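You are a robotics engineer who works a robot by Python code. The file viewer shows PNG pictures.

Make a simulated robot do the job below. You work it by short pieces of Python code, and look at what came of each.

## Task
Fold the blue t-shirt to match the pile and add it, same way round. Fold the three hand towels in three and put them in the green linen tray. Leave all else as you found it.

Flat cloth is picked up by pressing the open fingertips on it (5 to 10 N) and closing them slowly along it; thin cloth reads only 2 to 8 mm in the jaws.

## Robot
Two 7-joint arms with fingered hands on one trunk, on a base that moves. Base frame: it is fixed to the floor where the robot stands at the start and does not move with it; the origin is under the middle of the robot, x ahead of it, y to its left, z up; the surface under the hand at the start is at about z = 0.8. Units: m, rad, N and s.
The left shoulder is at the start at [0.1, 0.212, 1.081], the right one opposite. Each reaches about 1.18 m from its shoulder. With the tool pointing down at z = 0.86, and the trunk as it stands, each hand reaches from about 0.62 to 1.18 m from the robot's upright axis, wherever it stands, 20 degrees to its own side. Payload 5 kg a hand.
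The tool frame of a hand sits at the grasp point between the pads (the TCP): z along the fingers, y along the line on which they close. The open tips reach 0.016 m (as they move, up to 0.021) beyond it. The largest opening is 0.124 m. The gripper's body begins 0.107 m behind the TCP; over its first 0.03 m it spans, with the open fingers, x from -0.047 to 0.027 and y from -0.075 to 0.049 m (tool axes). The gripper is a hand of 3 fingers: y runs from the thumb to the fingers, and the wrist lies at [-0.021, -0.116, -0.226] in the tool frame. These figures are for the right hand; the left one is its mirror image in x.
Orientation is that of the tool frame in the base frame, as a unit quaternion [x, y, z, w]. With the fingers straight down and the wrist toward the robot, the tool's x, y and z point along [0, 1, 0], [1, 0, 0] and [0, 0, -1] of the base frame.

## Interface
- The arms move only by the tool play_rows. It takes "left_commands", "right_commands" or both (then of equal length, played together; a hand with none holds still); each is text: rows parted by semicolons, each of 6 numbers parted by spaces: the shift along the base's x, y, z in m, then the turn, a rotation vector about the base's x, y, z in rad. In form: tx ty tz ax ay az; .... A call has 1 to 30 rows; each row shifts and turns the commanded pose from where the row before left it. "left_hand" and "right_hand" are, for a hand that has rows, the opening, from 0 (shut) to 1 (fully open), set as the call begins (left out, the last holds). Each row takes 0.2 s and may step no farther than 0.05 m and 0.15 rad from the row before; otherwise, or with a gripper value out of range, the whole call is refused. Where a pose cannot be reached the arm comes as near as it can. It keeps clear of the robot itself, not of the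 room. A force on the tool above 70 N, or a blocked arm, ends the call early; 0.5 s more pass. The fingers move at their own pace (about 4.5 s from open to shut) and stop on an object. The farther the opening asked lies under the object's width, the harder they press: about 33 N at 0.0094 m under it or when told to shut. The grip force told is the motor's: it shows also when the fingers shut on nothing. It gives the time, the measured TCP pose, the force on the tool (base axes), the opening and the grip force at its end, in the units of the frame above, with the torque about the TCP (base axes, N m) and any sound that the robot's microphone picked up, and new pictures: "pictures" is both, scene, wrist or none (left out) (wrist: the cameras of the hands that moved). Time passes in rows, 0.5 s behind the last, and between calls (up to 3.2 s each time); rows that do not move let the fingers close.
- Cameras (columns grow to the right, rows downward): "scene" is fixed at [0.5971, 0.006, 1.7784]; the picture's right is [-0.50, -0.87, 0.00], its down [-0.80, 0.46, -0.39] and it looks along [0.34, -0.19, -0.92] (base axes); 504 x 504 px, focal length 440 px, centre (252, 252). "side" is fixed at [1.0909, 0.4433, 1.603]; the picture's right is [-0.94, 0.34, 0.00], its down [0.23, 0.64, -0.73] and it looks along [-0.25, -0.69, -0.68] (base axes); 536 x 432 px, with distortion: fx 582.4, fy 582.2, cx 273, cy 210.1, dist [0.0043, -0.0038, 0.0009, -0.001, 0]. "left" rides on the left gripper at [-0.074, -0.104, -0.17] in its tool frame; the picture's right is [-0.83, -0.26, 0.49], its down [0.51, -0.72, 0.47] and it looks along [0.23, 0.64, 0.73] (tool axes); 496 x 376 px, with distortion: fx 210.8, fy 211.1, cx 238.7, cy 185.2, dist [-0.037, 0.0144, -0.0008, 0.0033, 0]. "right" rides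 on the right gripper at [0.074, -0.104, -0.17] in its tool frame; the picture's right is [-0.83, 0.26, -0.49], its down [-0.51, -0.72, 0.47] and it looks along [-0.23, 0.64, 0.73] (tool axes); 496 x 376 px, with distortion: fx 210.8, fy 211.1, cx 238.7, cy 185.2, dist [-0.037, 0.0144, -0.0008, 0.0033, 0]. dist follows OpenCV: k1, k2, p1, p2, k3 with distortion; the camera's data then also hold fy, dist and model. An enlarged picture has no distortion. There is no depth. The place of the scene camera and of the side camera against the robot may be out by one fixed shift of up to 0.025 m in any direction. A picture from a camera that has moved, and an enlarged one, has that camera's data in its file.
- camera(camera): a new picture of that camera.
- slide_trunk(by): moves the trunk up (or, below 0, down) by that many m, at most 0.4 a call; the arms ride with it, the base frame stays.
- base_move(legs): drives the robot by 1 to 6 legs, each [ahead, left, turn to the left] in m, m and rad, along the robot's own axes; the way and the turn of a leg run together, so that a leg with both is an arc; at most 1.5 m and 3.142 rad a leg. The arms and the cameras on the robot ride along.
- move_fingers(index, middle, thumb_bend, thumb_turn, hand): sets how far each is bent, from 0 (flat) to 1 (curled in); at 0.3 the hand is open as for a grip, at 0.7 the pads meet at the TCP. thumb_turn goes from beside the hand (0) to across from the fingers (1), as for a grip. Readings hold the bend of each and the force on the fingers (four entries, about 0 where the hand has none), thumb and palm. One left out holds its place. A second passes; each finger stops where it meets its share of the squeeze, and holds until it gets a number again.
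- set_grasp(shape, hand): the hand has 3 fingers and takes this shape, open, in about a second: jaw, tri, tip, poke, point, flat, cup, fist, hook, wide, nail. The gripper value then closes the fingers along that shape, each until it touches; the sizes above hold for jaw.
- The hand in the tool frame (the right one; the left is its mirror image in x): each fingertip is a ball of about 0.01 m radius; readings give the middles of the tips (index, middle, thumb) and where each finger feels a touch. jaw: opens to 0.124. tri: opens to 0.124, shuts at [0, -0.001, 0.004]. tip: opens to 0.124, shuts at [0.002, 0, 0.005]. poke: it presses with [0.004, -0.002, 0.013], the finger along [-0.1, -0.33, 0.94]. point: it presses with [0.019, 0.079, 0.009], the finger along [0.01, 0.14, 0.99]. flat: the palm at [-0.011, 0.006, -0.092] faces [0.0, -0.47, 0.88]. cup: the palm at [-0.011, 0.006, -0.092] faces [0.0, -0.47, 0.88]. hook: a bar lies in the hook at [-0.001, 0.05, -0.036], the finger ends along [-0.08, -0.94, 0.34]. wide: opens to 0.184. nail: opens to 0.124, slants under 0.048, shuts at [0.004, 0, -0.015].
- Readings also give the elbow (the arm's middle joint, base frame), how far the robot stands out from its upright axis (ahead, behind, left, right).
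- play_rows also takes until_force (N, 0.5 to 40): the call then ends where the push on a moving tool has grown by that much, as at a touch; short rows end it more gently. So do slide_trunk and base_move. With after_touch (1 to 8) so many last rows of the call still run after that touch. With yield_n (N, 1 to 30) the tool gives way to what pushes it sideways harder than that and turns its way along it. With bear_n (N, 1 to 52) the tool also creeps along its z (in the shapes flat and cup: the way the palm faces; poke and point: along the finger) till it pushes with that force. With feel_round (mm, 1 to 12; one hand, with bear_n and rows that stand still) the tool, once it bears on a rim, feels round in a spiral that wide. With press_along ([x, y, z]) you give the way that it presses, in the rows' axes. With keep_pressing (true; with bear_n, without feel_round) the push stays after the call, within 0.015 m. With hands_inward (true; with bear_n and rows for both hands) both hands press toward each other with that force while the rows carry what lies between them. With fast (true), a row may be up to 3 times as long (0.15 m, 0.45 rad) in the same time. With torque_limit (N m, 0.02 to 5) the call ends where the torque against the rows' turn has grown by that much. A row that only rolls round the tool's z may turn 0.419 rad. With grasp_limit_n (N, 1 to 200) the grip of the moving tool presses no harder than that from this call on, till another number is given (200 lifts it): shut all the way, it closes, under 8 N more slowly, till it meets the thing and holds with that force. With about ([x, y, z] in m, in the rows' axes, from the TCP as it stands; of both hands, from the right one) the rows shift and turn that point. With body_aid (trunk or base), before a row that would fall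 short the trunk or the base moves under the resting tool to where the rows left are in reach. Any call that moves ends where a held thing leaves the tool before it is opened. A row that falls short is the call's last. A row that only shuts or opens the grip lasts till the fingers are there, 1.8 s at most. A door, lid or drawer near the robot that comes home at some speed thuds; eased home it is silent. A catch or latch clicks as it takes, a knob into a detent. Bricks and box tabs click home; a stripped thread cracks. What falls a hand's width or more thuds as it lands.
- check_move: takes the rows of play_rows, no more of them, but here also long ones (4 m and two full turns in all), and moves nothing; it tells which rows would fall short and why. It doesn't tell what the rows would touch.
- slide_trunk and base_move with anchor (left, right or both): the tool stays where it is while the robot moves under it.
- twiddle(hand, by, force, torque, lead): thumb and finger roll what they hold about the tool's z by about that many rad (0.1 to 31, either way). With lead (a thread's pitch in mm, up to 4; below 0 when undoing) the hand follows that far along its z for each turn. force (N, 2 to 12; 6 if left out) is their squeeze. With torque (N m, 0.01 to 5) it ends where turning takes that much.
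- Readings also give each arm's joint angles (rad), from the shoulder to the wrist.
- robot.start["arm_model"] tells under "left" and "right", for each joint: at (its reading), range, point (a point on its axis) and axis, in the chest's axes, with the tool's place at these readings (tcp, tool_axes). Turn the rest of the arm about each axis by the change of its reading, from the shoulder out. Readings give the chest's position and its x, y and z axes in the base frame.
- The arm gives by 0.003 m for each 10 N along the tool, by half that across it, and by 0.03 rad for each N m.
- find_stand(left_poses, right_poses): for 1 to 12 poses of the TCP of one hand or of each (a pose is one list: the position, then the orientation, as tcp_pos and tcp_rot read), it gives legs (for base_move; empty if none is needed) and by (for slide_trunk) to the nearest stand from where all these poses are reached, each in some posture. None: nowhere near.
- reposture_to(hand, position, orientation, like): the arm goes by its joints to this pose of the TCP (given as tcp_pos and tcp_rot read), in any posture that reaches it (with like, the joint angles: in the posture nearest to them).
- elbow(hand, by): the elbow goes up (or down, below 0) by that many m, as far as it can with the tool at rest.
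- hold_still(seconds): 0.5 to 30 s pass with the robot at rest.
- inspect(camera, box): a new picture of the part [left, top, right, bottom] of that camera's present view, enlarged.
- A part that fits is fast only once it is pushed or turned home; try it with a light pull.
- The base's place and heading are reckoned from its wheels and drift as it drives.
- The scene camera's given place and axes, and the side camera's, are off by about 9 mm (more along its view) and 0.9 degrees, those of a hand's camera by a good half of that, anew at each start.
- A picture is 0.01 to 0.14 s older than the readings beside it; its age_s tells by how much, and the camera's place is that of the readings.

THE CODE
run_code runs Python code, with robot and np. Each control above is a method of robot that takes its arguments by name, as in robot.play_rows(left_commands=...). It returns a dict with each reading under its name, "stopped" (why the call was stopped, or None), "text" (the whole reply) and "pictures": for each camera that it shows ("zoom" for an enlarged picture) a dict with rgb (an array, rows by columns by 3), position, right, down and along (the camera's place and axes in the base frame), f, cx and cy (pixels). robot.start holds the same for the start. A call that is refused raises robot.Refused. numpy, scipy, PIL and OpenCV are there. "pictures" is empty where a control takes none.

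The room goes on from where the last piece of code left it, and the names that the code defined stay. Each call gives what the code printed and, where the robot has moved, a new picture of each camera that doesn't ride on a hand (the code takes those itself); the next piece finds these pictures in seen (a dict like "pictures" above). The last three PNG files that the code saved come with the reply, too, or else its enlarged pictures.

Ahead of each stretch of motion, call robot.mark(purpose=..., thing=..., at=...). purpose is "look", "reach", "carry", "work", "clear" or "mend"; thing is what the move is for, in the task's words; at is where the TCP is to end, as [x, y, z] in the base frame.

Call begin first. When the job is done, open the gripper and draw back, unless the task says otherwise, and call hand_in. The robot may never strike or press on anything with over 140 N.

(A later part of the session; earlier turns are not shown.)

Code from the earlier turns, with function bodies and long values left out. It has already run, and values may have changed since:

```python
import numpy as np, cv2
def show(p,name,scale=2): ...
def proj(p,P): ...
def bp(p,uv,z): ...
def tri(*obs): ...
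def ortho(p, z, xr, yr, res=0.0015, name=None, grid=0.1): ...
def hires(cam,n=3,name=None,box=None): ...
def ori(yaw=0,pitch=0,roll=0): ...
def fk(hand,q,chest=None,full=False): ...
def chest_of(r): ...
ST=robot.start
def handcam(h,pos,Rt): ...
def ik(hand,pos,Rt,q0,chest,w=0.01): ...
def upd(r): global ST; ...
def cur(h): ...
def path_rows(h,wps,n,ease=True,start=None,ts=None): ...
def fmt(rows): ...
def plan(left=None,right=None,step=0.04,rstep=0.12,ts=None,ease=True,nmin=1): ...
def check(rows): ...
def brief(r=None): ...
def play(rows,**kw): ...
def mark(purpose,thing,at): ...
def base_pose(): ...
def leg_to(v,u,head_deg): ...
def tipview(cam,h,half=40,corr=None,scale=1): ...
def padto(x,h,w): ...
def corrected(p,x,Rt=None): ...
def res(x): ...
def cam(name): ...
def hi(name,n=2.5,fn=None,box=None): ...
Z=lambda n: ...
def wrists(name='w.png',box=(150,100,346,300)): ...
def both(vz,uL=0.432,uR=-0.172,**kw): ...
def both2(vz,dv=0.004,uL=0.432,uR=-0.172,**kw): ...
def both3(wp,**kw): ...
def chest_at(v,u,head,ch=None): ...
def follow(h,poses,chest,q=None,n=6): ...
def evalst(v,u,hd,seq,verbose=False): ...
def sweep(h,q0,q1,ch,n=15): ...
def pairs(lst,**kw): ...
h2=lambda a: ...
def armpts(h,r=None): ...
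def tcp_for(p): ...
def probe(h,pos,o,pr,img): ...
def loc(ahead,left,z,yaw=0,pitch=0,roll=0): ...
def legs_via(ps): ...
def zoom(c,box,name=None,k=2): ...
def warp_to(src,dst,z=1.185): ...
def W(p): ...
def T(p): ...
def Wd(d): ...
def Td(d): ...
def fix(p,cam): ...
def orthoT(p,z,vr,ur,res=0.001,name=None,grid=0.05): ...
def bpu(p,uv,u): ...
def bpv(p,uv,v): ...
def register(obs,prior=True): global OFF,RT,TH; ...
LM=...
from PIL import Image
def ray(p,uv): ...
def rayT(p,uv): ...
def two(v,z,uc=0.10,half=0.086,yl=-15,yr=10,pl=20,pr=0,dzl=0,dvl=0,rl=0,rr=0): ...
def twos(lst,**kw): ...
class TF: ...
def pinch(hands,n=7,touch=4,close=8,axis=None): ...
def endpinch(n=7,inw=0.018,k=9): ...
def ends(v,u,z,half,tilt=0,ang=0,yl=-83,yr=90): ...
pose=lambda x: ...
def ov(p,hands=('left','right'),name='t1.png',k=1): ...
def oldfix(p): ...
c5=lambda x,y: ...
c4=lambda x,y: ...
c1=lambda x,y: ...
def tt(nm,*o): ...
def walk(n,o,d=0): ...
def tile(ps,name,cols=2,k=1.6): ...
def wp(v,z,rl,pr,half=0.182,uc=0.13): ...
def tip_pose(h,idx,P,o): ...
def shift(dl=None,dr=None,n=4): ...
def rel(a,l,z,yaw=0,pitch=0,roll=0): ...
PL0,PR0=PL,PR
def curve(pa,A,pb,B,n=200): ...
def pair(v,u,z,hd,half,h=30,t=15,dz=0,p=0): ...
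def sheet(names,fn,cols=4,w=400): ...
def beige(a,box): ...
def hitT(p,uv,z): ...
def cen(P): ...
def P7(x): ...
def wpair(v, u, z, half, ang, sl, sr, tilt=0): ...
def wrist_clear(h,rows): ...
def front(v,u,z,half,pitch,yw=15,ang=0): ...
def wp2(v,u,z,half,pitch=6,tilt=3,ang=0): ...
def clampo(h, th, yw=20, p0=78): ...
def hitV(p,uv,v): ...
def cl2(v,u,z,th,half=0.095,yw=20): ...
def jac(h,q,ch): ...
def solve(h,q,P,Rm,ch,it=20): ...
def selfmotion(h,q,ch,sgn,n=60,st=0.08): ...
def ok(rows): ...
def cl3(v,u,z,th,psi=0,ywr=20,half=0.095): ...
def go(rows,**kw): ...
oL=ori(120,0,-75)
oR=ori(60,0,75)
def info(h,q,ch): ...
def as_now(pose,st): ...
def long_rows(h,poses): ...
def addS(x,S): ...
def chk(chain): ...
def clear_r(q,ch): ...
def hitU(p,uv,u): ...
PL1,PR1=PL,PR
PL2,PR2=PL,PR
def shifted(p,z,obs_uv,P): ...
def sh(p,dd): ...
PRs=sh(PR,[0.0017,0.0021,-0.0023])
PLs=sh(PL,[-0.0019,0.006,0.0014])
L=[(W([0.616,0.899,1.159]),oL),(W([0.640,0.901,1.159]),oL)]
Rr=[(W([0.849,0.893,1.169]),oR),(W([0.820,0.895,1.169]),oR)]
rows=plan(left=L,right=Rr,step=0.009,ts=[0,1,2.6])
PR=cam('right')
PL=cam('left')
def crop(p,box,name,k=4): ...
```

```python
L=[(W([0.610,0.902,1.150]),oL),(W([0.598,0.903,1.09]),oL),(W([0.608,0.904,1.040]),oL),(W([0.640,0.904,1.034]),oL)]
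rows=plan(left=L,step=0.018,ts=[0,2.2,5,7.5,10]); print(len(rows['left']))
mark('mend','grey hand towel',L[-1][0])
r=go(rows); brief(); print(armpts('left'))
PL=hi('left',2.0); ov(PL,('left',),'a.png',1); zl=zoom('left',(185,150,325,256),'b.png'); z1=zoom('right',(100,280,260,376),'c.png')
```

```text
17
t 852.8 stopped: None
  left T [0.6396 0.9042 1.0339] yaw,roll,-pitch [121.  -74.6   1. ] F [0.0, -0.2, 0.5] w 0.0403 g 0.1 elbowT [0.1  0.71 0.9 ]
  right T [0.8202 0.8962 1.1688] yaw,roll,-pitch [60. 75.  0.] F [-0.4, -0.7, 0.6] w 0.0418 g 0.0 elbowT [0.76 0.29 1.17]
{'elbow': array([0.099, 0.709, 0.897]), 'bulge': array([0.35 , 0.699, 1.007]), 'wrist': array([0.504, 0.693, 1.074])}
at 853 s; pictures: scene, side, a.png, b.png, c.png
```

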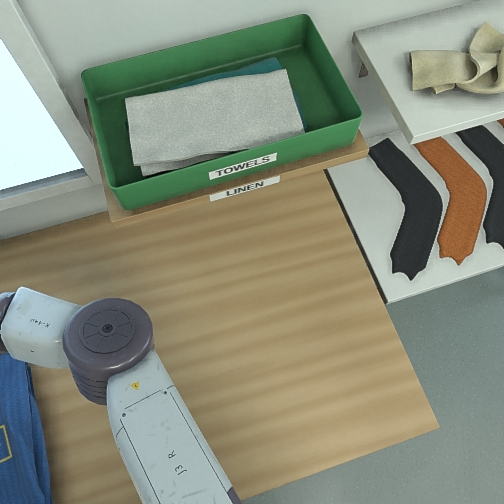

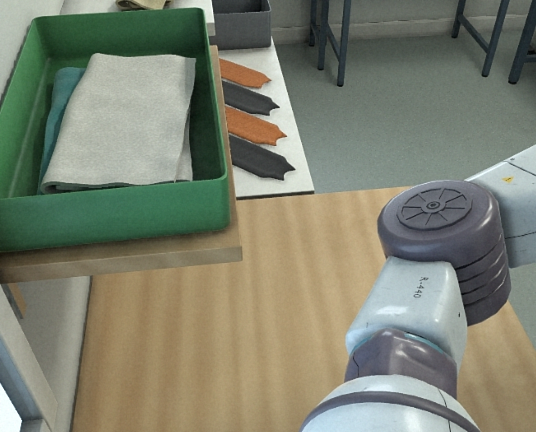

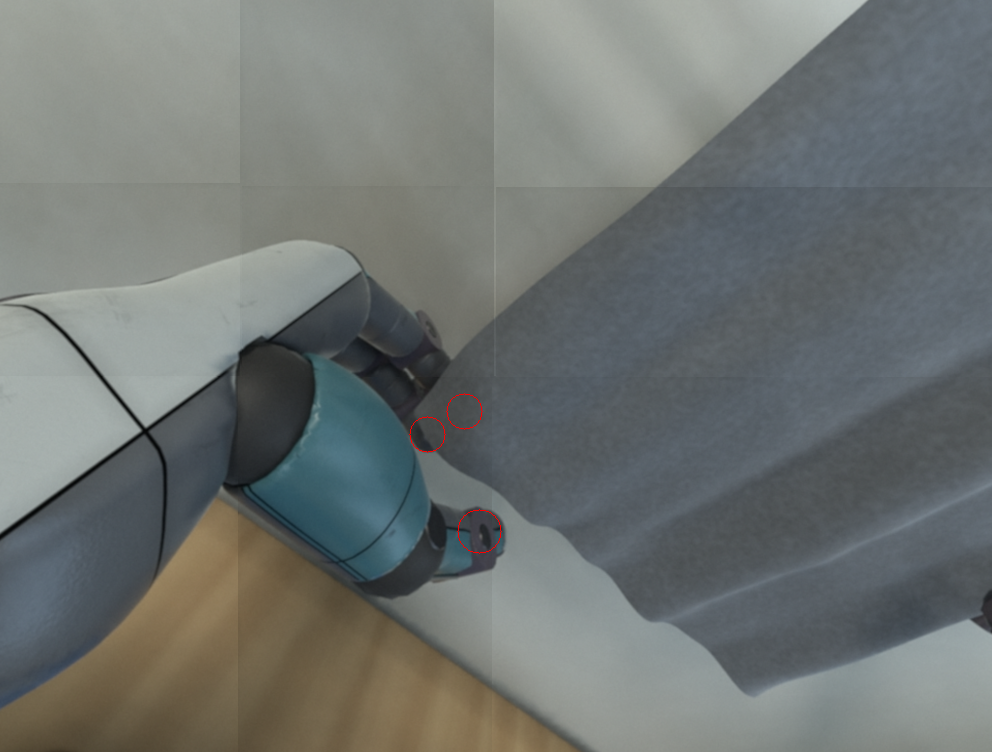

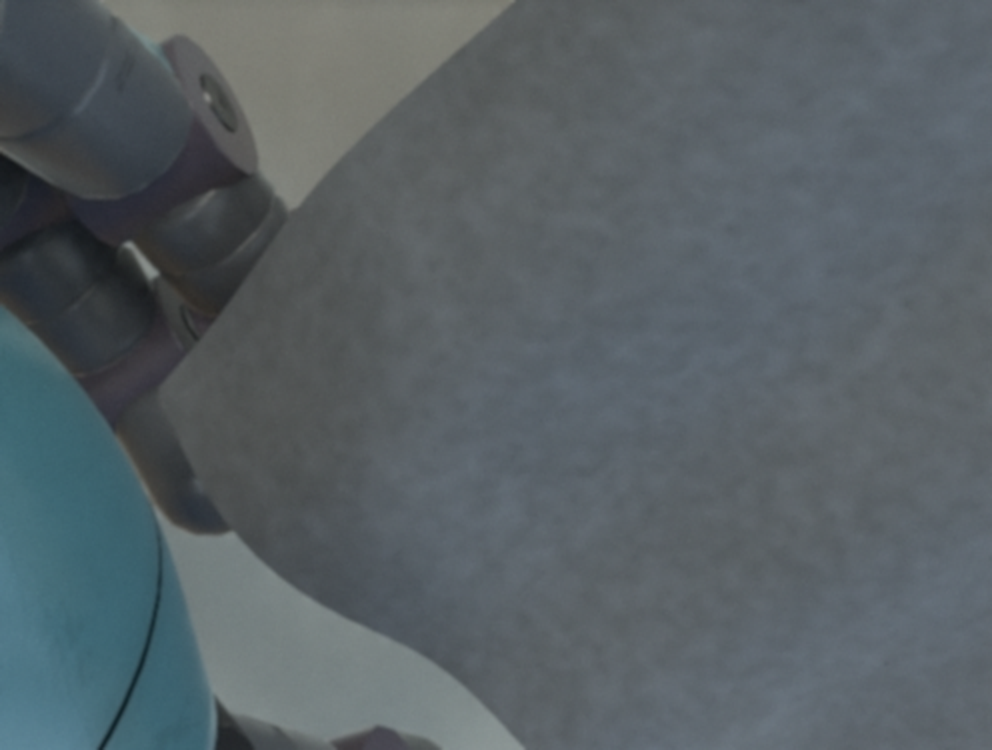

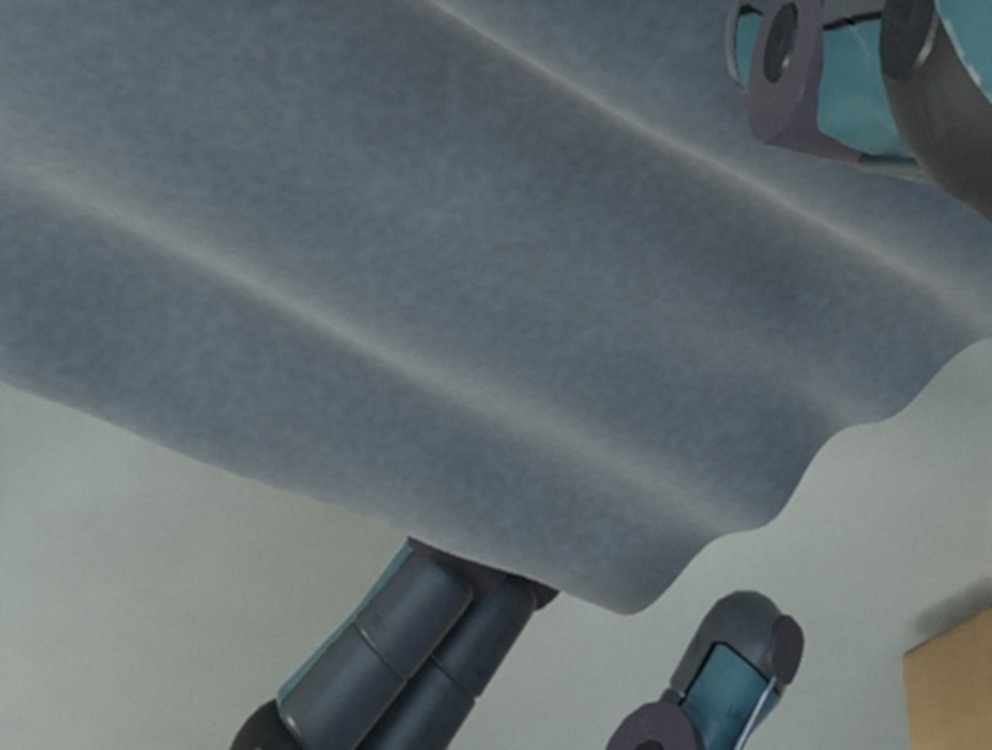

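```python
L=[(W([0.641,0.896,1.046]),oL),(W([0.642,0.872,1.056]),oL),(W([0.642,0.863,1.095]),oL),(W([0.641,0.872,1.163]),oL)]
rows=plan(left=L,step=0.014,ts=[0,1.6,4,7,12]); print(len(rows['left']))
mark('reach','grey hand towel',L[-1][0])
r=go(rows); brief()
PL=hi('left',2.0); ov(PL,('left',),'a.png',1); zl=zoom('left',(185,150,325,256),'b.png'); PR=hi('right',2.0); ov(PR,('right',),'c.png',1)
```

```text
16
t 856.5 stopped: None
  left T [0.6414 0.8714 1.1629] yaw,roll,-pitch [119.5 -74.9  -0.2] F [-0.3, 0.4, 0.5] w 0.0403 g 0.1 elbowT [0.16 0.72 0.93]
  right T [0.8204 0.8961 1.1687] yaw,roll,-pitch [60. 75.  0.] F [-0.4, -1.1, 0.9] w 0.0418 g 0.0 elbowT [0.76 0.29 1.17]
at 857 s; pictures: scene, side, a.png, b.png, c.png
```

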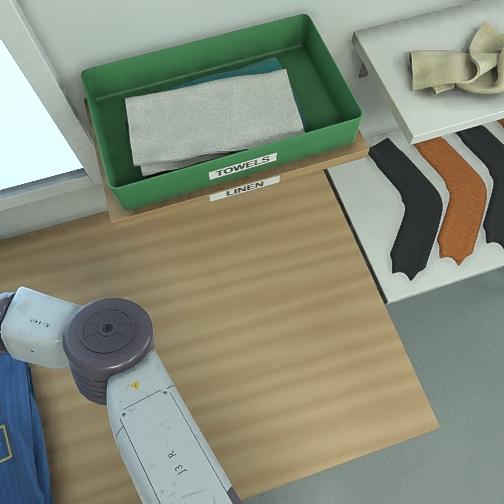

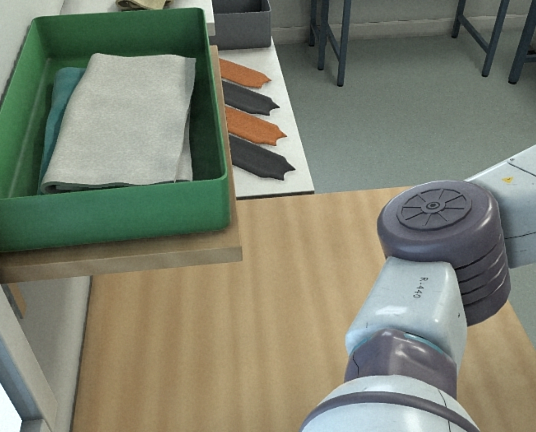

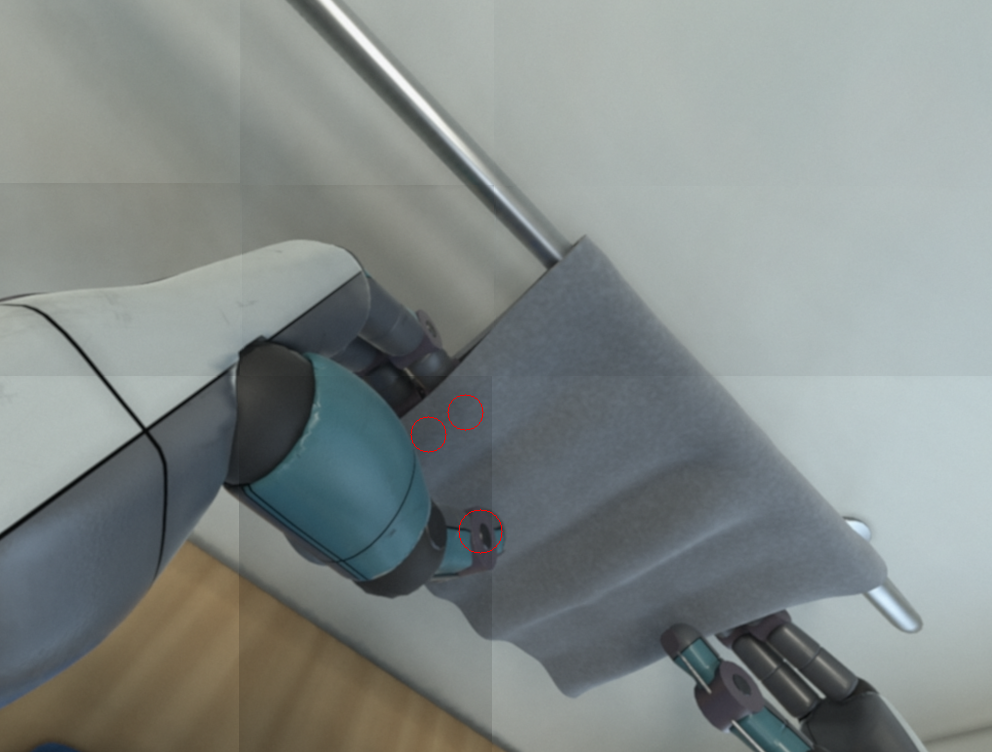

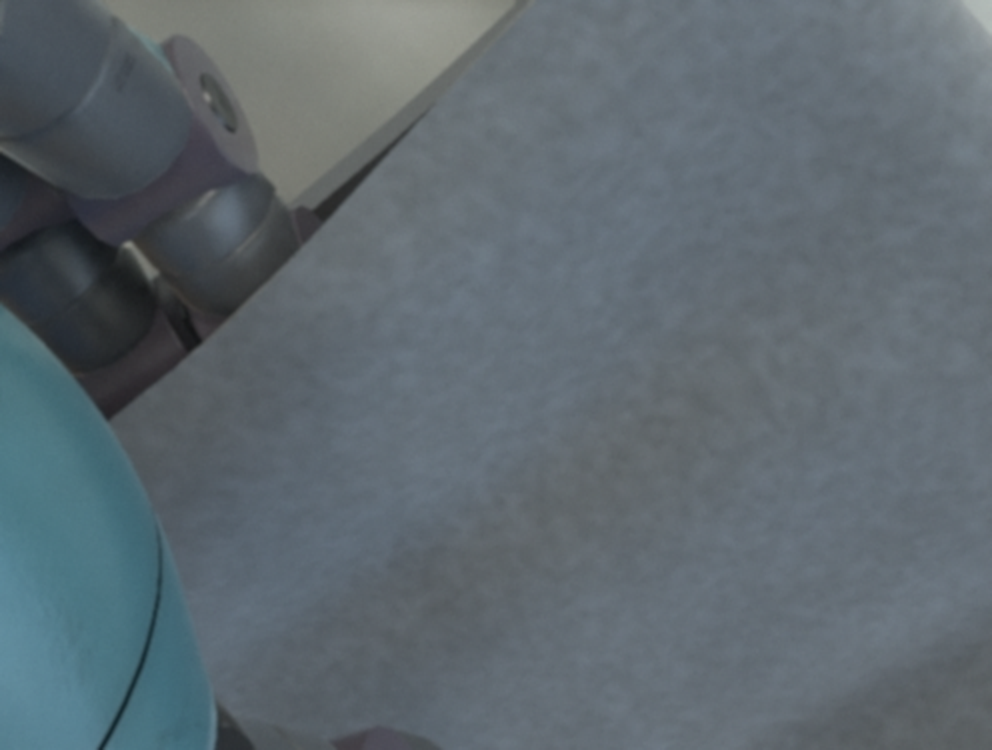

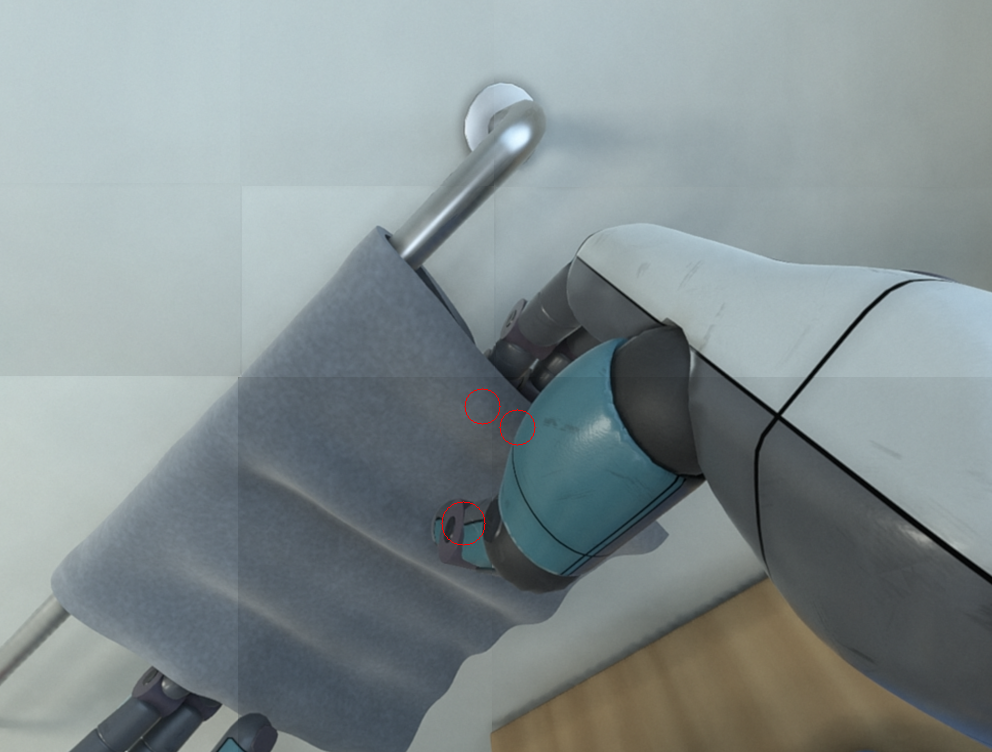

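```python
mark('reach','grey hand towel',W([0.822,0.866,1.169]))
r=go(plan(right=[(W([0.822,0.866,1.169]),oR)],step=0.011)); brief()
zr=zoom('right',(160,135,300,241),'b.png'); PR=cam('right'); PL=cam('left'); tile([PL,PR],'c.png')
```

```text
t 858.5 stopped: None
  left T [0.6409 0.872  1.1627] yaw,roll,-pitch [119.6 -74.9  -0.3] F [-0.1, 0.0, 0.7] w 0.0403 g 0.0 elbowT [0.16 0.72 0.93]
  right T [0.8214 0.8661 1.169 ] yaw,roll,-pitch [59.6 75.   0.5] F [-0.3, -0.8, 0.8] w 0.0418 g 0.1 elbowT [0.77 0.25 1.17]
at 859 s; pictures: scene, side, b.png, c.png
```

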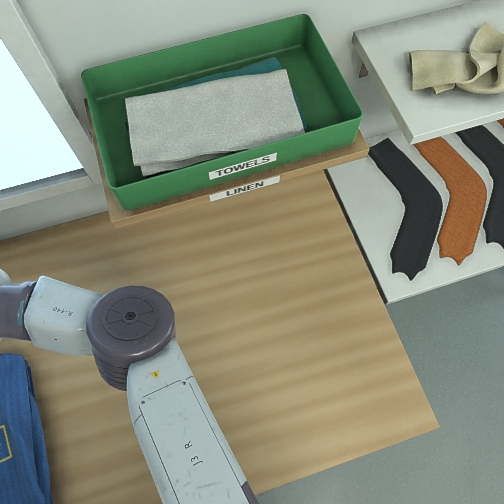

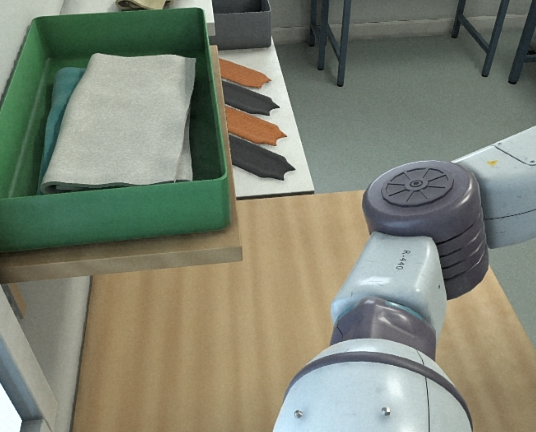

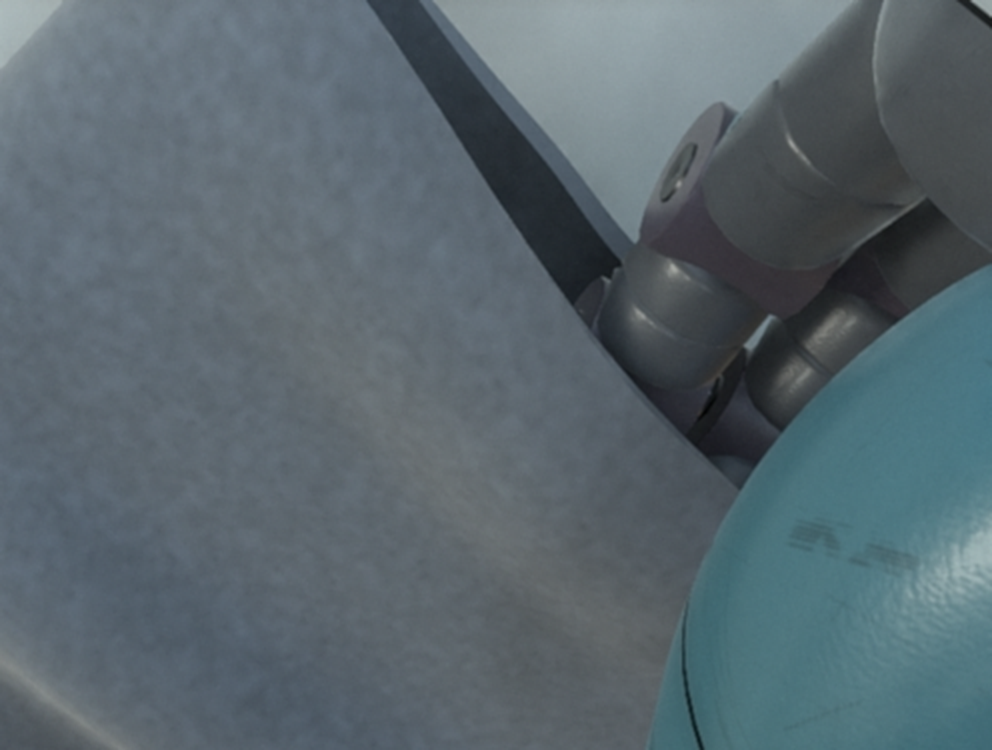

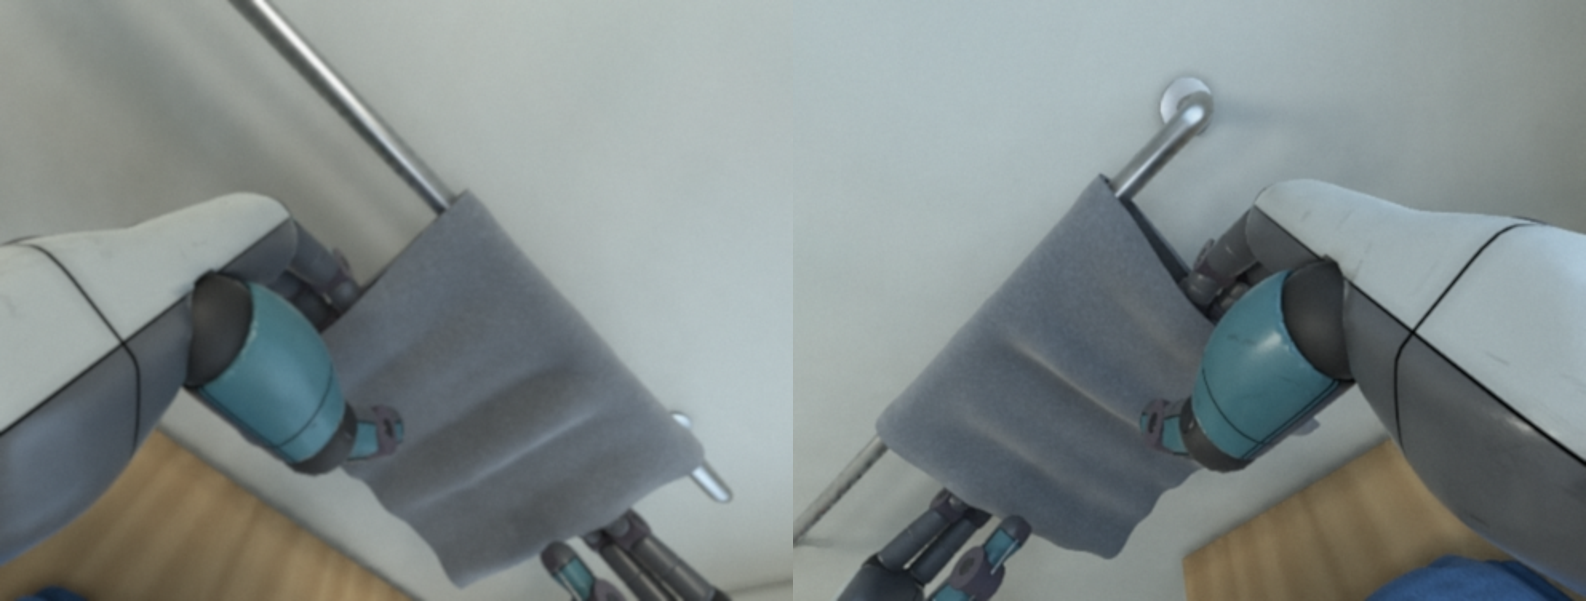

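```python
mark('reach','grey hand towel',cur('right')[0])
r=play({'left':Z(3),'right':Z(3)},left_hand=0,right_hand=0); brief()
lst=[pair(0.731,0.83,1.195,90,0.094),pair(0.725,0.785,1.27,87,0.099)]
mark('carry','grey hand towel',lst[-1][0][0])
r=go(twos(lst,step=0.022,rstep=0.1)); brief()
PR=hi('right',2.0); PL=hi('left',2.0); ov(PL,('left',),'a.png',1); ov(PR,('right',),'b.png',1)
```

```text
t 861.9 stopped: None
  left T [0.641  0.8716 1.1628] yaw,roll,-pitch [119.6 -75.   -0.3] F [-0.3, 0.1, 1.0] w 0.0 g 32.5 elbowT [0.16 0.72 0.93]
  right T [0.8216 0.8658 1.1692] yaw,roll,-pitch [60. 75.  0.] F [-0.3, -0.7, 0.9] w 0.0 g 32.9 elbowT [0.77 0.25 1.17]
t 864.3 stopped: None
  left T [0.6258 0.791  1.2702] yaw,roll,-pitch [116. -75.  -1.] F [-0.1, 0.9, 1.0] w 0.0 g 33.0 elbowT [0.23 0.72 0.97]
  right T [0.8237 0.7798 1.2705] yaw,roll,-pitch [56.7 75.5  0.8] F [-0.3, -0.5, 0.6] w 0.0 g 32.8 elbowT [0.79 0.16 1.22]
at 866 s; pictures: scene, side, a.png, b.png
```

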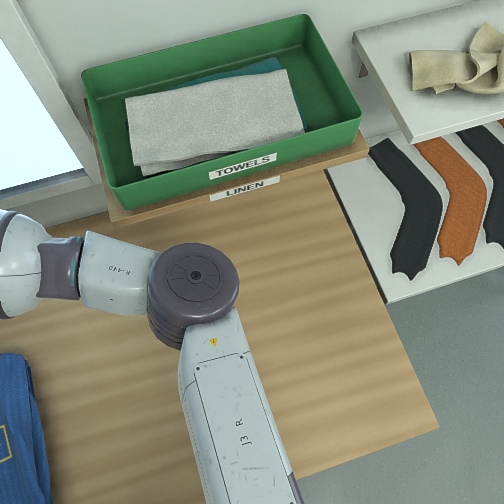

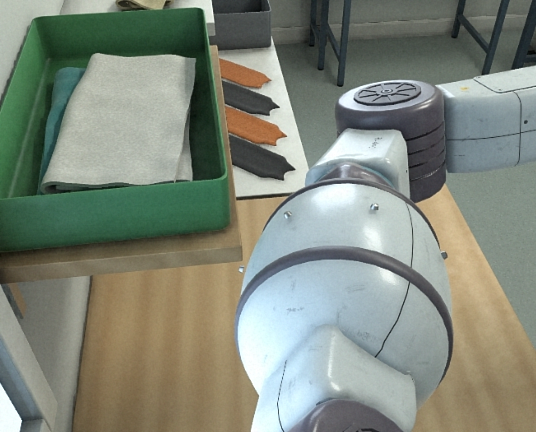

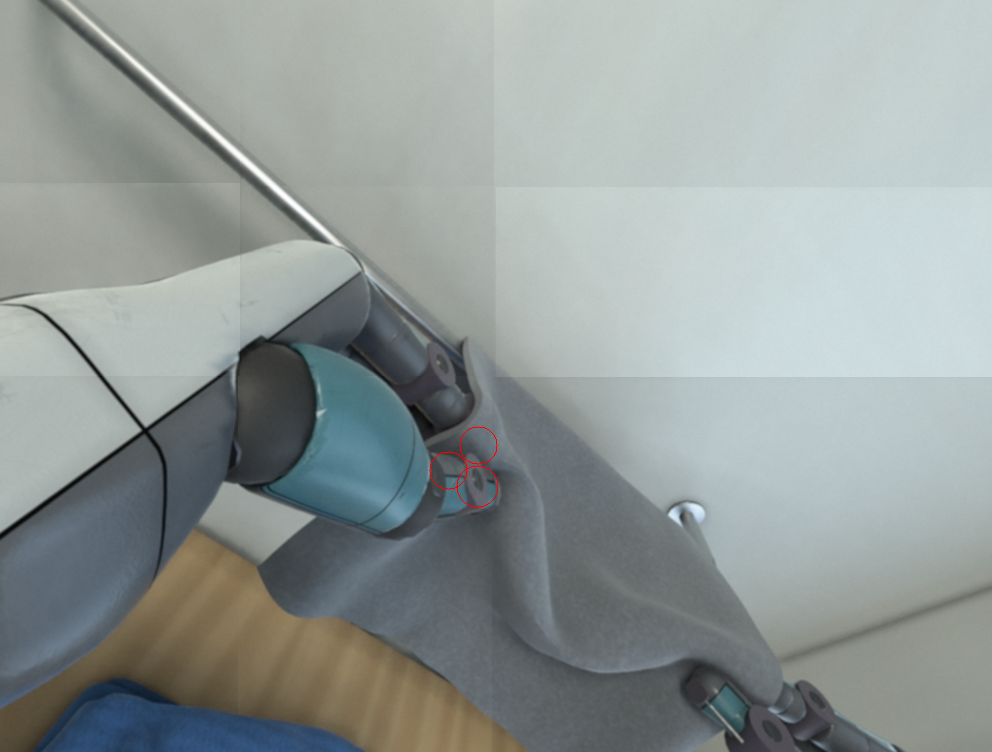

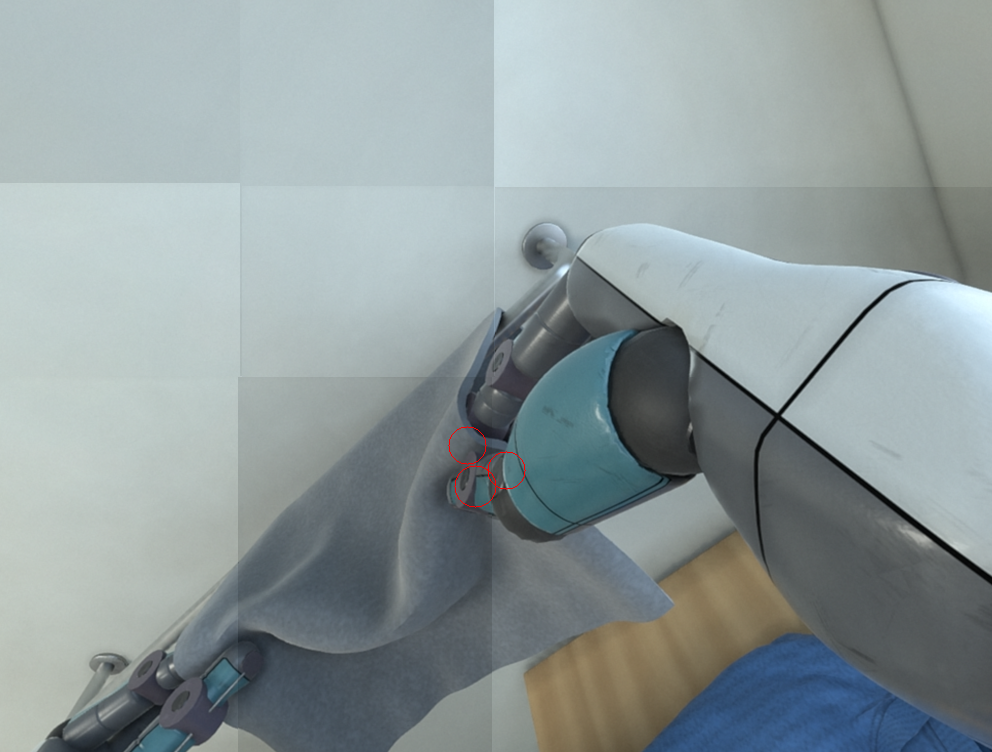

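```python
S2=(0.10,0.06,0)
lst=[pair(0.712,0.745,1.36,80,0.105,30,13),pair(0.69,0.705,1.44,69,0.108,29,11),pair(0.665,0.68,1.49,58,0.109,28,10)]
c=list(lst)
for x in[pair(0.92,0.04,1.51,0,0.109,26,12),pair(1.0,0.04,1.51,0,0.109,24,16),pair(1.0,0.04,1.465,0,0.109,24,20),pair(1.11,0.04,1.373,0,0.109,28,23),pair(1.16,0.04,1.317,0,0.109,30,24),pair(1.06,0.04,1.25,0,0.109,20,28),pair(1.01,0.04,1.29,0,0.165,20,28)]: c.append((as_now(x[0],S2),as_now(x[1],S2)))
print(chk(c))
rows=twos(lst,step=0.028,rstep=0.1); print(len(rows['left']))
mark('carry','grey hand towel',lst[-1][0][0])
r=go(rows); brief(); print(armpts('left'),armpts('right'),ST['stands out'])
print({h:np.round(ST[h+'_joint angles'],2) for h in('left','right')})
PR=cam('right'); PL=cam('left'); tile([PL,PR],'c.png')
```

```text
every row is in reach
13
t 869.5 stopped: None
  left T [0.5726 0.7375 1.49  ] yaw,roll,-pitch [ 87.5 -80.1   1.5] F [-0.5, 0.8, 0.3] w 0.0 g 33.1 elbowT [0.23 0.83 1.13]
  right T [0.7579 0.6227 1.4897] yaw,roll,-pitch [30.6 79.6 -0.9] F [-0.5, -0.7, 0.4] w 0.0 g 33.0 elbowT [ 0.74 -0.03  1.32]
{'elbow': array([0.227, 0.833, 1.127]), 'bulge': array([0.297, 0.712, 1.363]), 'wrist': array([0.339, 0.638, 1.508])} {'elbow': array([ 0.743, -0.03 ,  1.321]), 'bulge': array([0.759, 0.218, 1.437]), 'wrist': array([0.769, 0.37 , 1.509])} [0.73, 0.26, 0.36, 0.76]
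{'left': array([ 1.57,  0.18, -0.49,  2.26,  0.28, -1.8 ,  2.03]), 'right': array([ 2.18,  1.37, -1.28,  2.03,  1.56, -0.58,  1.72])}
at 870 s; pictures: scene, side, c.png
```

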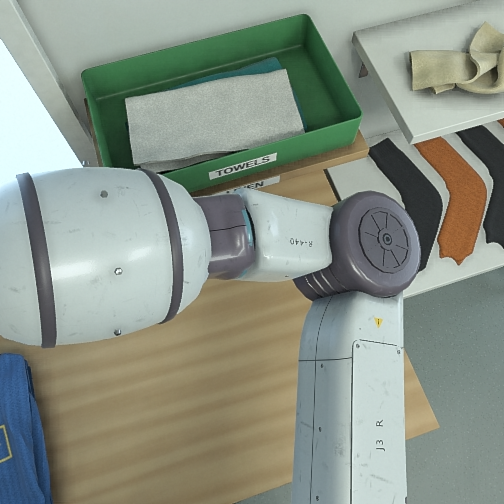

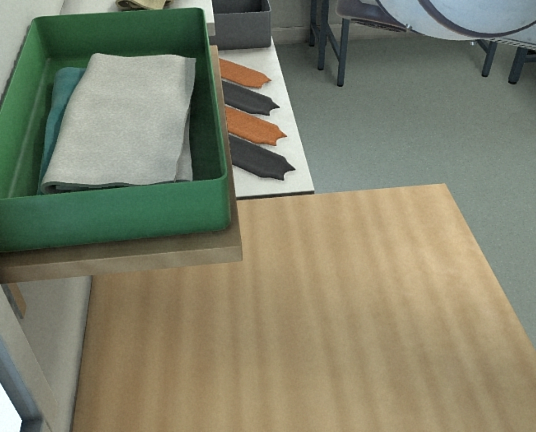

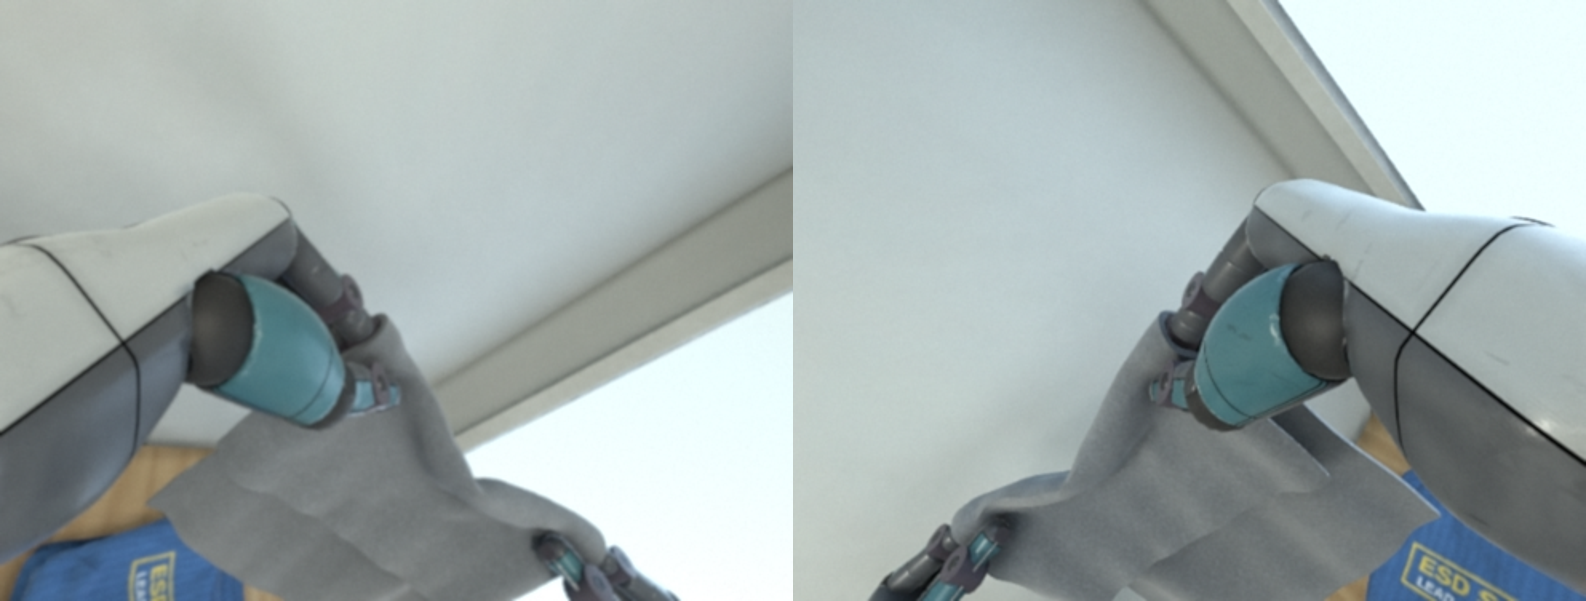

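```python
S2=(0.11,0.08,0)
mark('carry','grey hand towel',W([0.79,-0.07,1.49]))
r=upd(robot.base_move(legs=legs_via([S2]))); brief(); print(base_pose())
PR=hi('right',2.0); PL=hi('left',2.0); ov(PL,('left','right'),'a.png',1); ov(PR,('left','right'),'b.png',1)
SC=hi('scene',2.0); ov(SC,name='c.png')
```

```text
t 872.6 stopped: None
  left T [0.7727 0.0298 1.4897] yaw,roll,-pitch [ 38.1 -80.1   2.4] F [1.3, 1.1, 0.6] w 0.0 g 32.7 elbowT [0.62 0.36 1.13]
  right T [ 0.802  -0.1856  1.4892] yaw,roll,-pitch [-19.6  79.3  -0.9] F [-0.9, 0.0, 0.6] w 0.0 g 33.1 elbowT [ 0.29 -0.59  1.32]
(array([0.1149, 0.082 ]), np.float64(-1.0057252929269287))
at 878 s; pictures: scene, side, a.png, b.png, c.png
```

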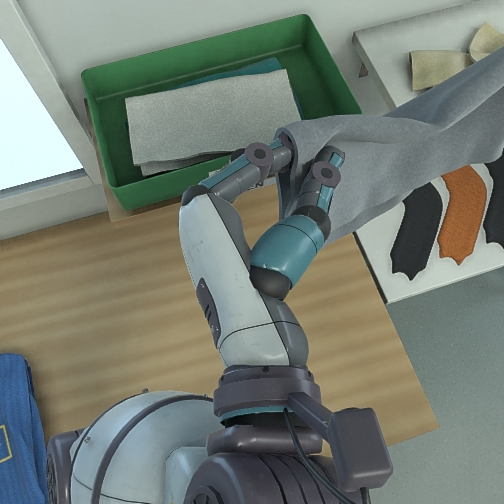

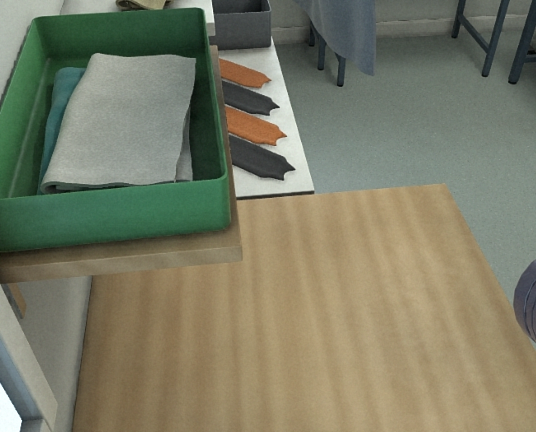

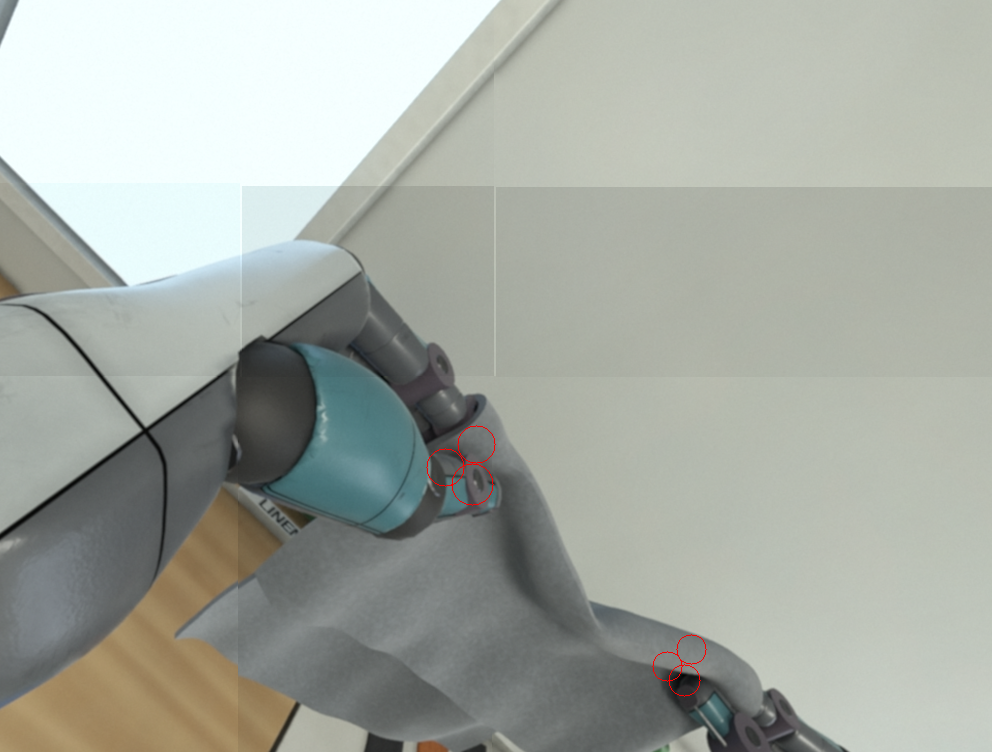

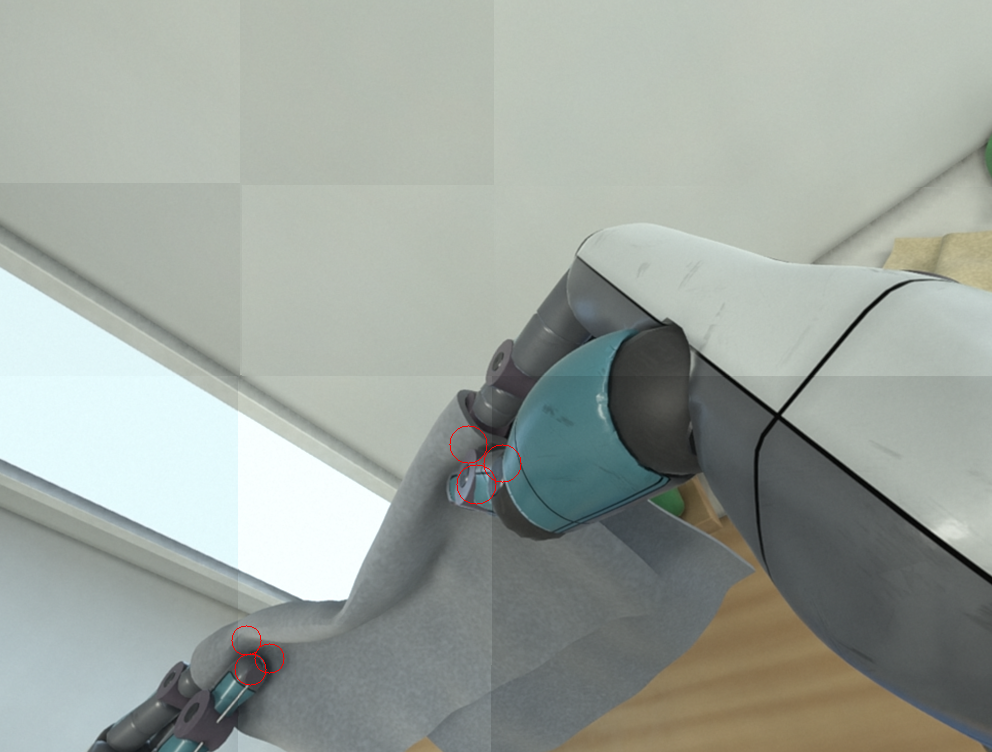

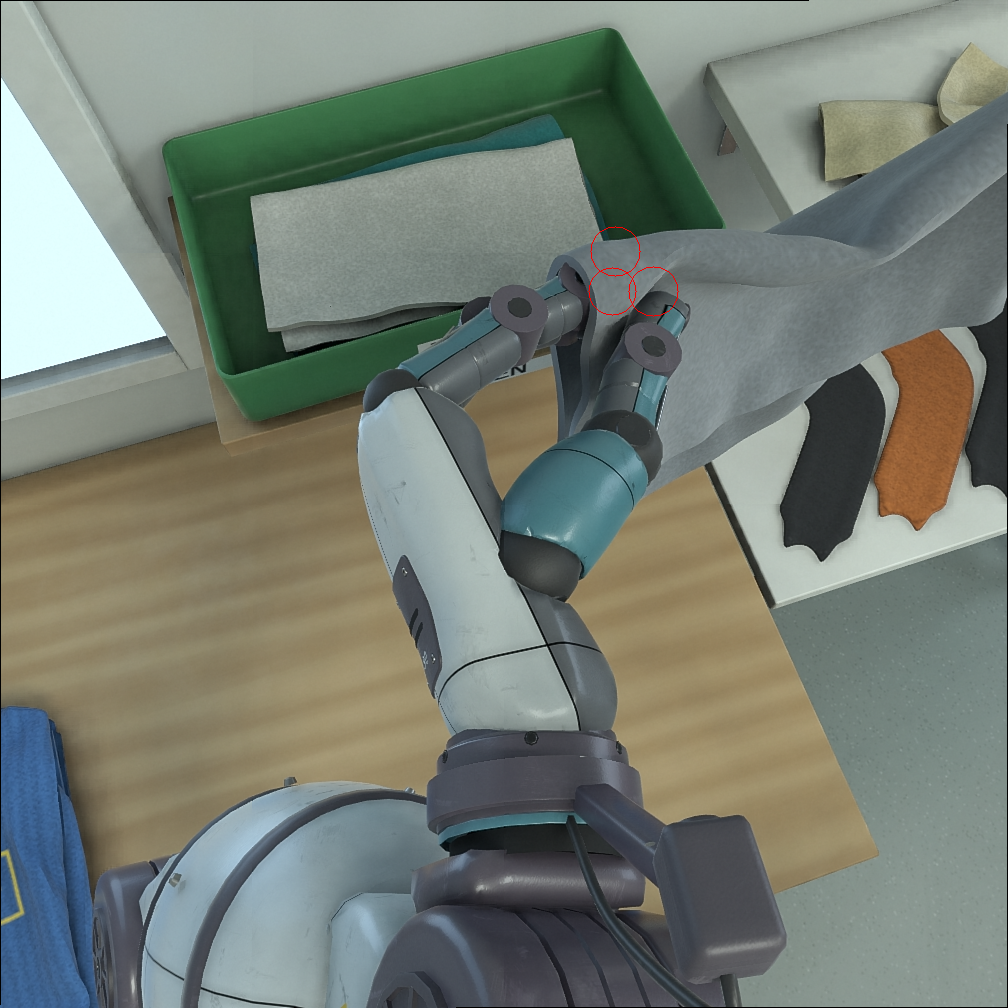

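```python
SD=cam('side')
tt('long L',(PL,(176,636)),(SD,(374,76)))
for nm,p,uv in[('long L',PL,(176,636)),('flap L',PL,(256,573)),('long R',PR,(756,571)),('flap R',PR,(660,582))]:
    print(nm,[hitV(p,uv,v).round(3) for v in(0.75,0.77,0.79,0.81,0.83)])
for k in('lshelf FR','lshelf FL','wshelf FL','wtable FL','table FR','table BR','sock1 toe','sock2 toe'):
    print(k,proj(PL,W(LM[k])).round(0),proj(PR,W(LM[k])).round(0))
zoom('right',(290,210,410,320),'a.png'); zoom('left',(60,230,260,376),'b.png'); zoom('side',(270,0,410,100),'c.png')
```

```text
long L [0.7691 0.0442 1.2272] [0.004, 0.004]
long L [array([0.75 , 0.049, 1.277]), array([0.77 , 0.043, 1.234]), array([0.79 , 0.037, 1.19 ]), array([0.81 , 0.031, 1.147]), array([0.83 , 0.025, 1.104])]
flap L [array([0.75 , 0.051, 1.368]), array([0.77 , 0.045, 1.337]), array([0.79 , 0.04 , 1.306]), array([0.81 , 0.034, 1.275]), array([0.83 , 0.028, 1.244])]
long R [array([ 0.75 , -0.254,  1.408]), array([ 0.77 , -0.246,  1.37 ]), array([ 0.79 , -0.238,  1.332]), array([ 0.81 , -0.23 ,  1.295]), array([ 0.83 , -0.222,  1.258])]
flap R [array([ 0.75 , -0.224,  1.427]), array([ 0.77 , -0.209,  1.393]), array([ 0.79 , -0.195,  1.36 ]), array([ 0.81 , -0.181,  1.326]), array([ 0.83 , -0.166,  1.292])]
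lshelf FR [409. 635.] [706. 520.]
lshelf FL [128. 374.] [438. 649.]
wshelf FL [454. 676.] [783. 481.]
wtable FL [178. 927.] [1049.  835.]
table FR [-251. 1714.] [1758. 1838.]
table BR [341. 597.] [774. 486.]
sock1 toe [244. 918.] [1109.  776.]
sock2 toe [315. 967.] [1309.  747.]
at 878 s; pictures: a.png, b.png, c.png
```

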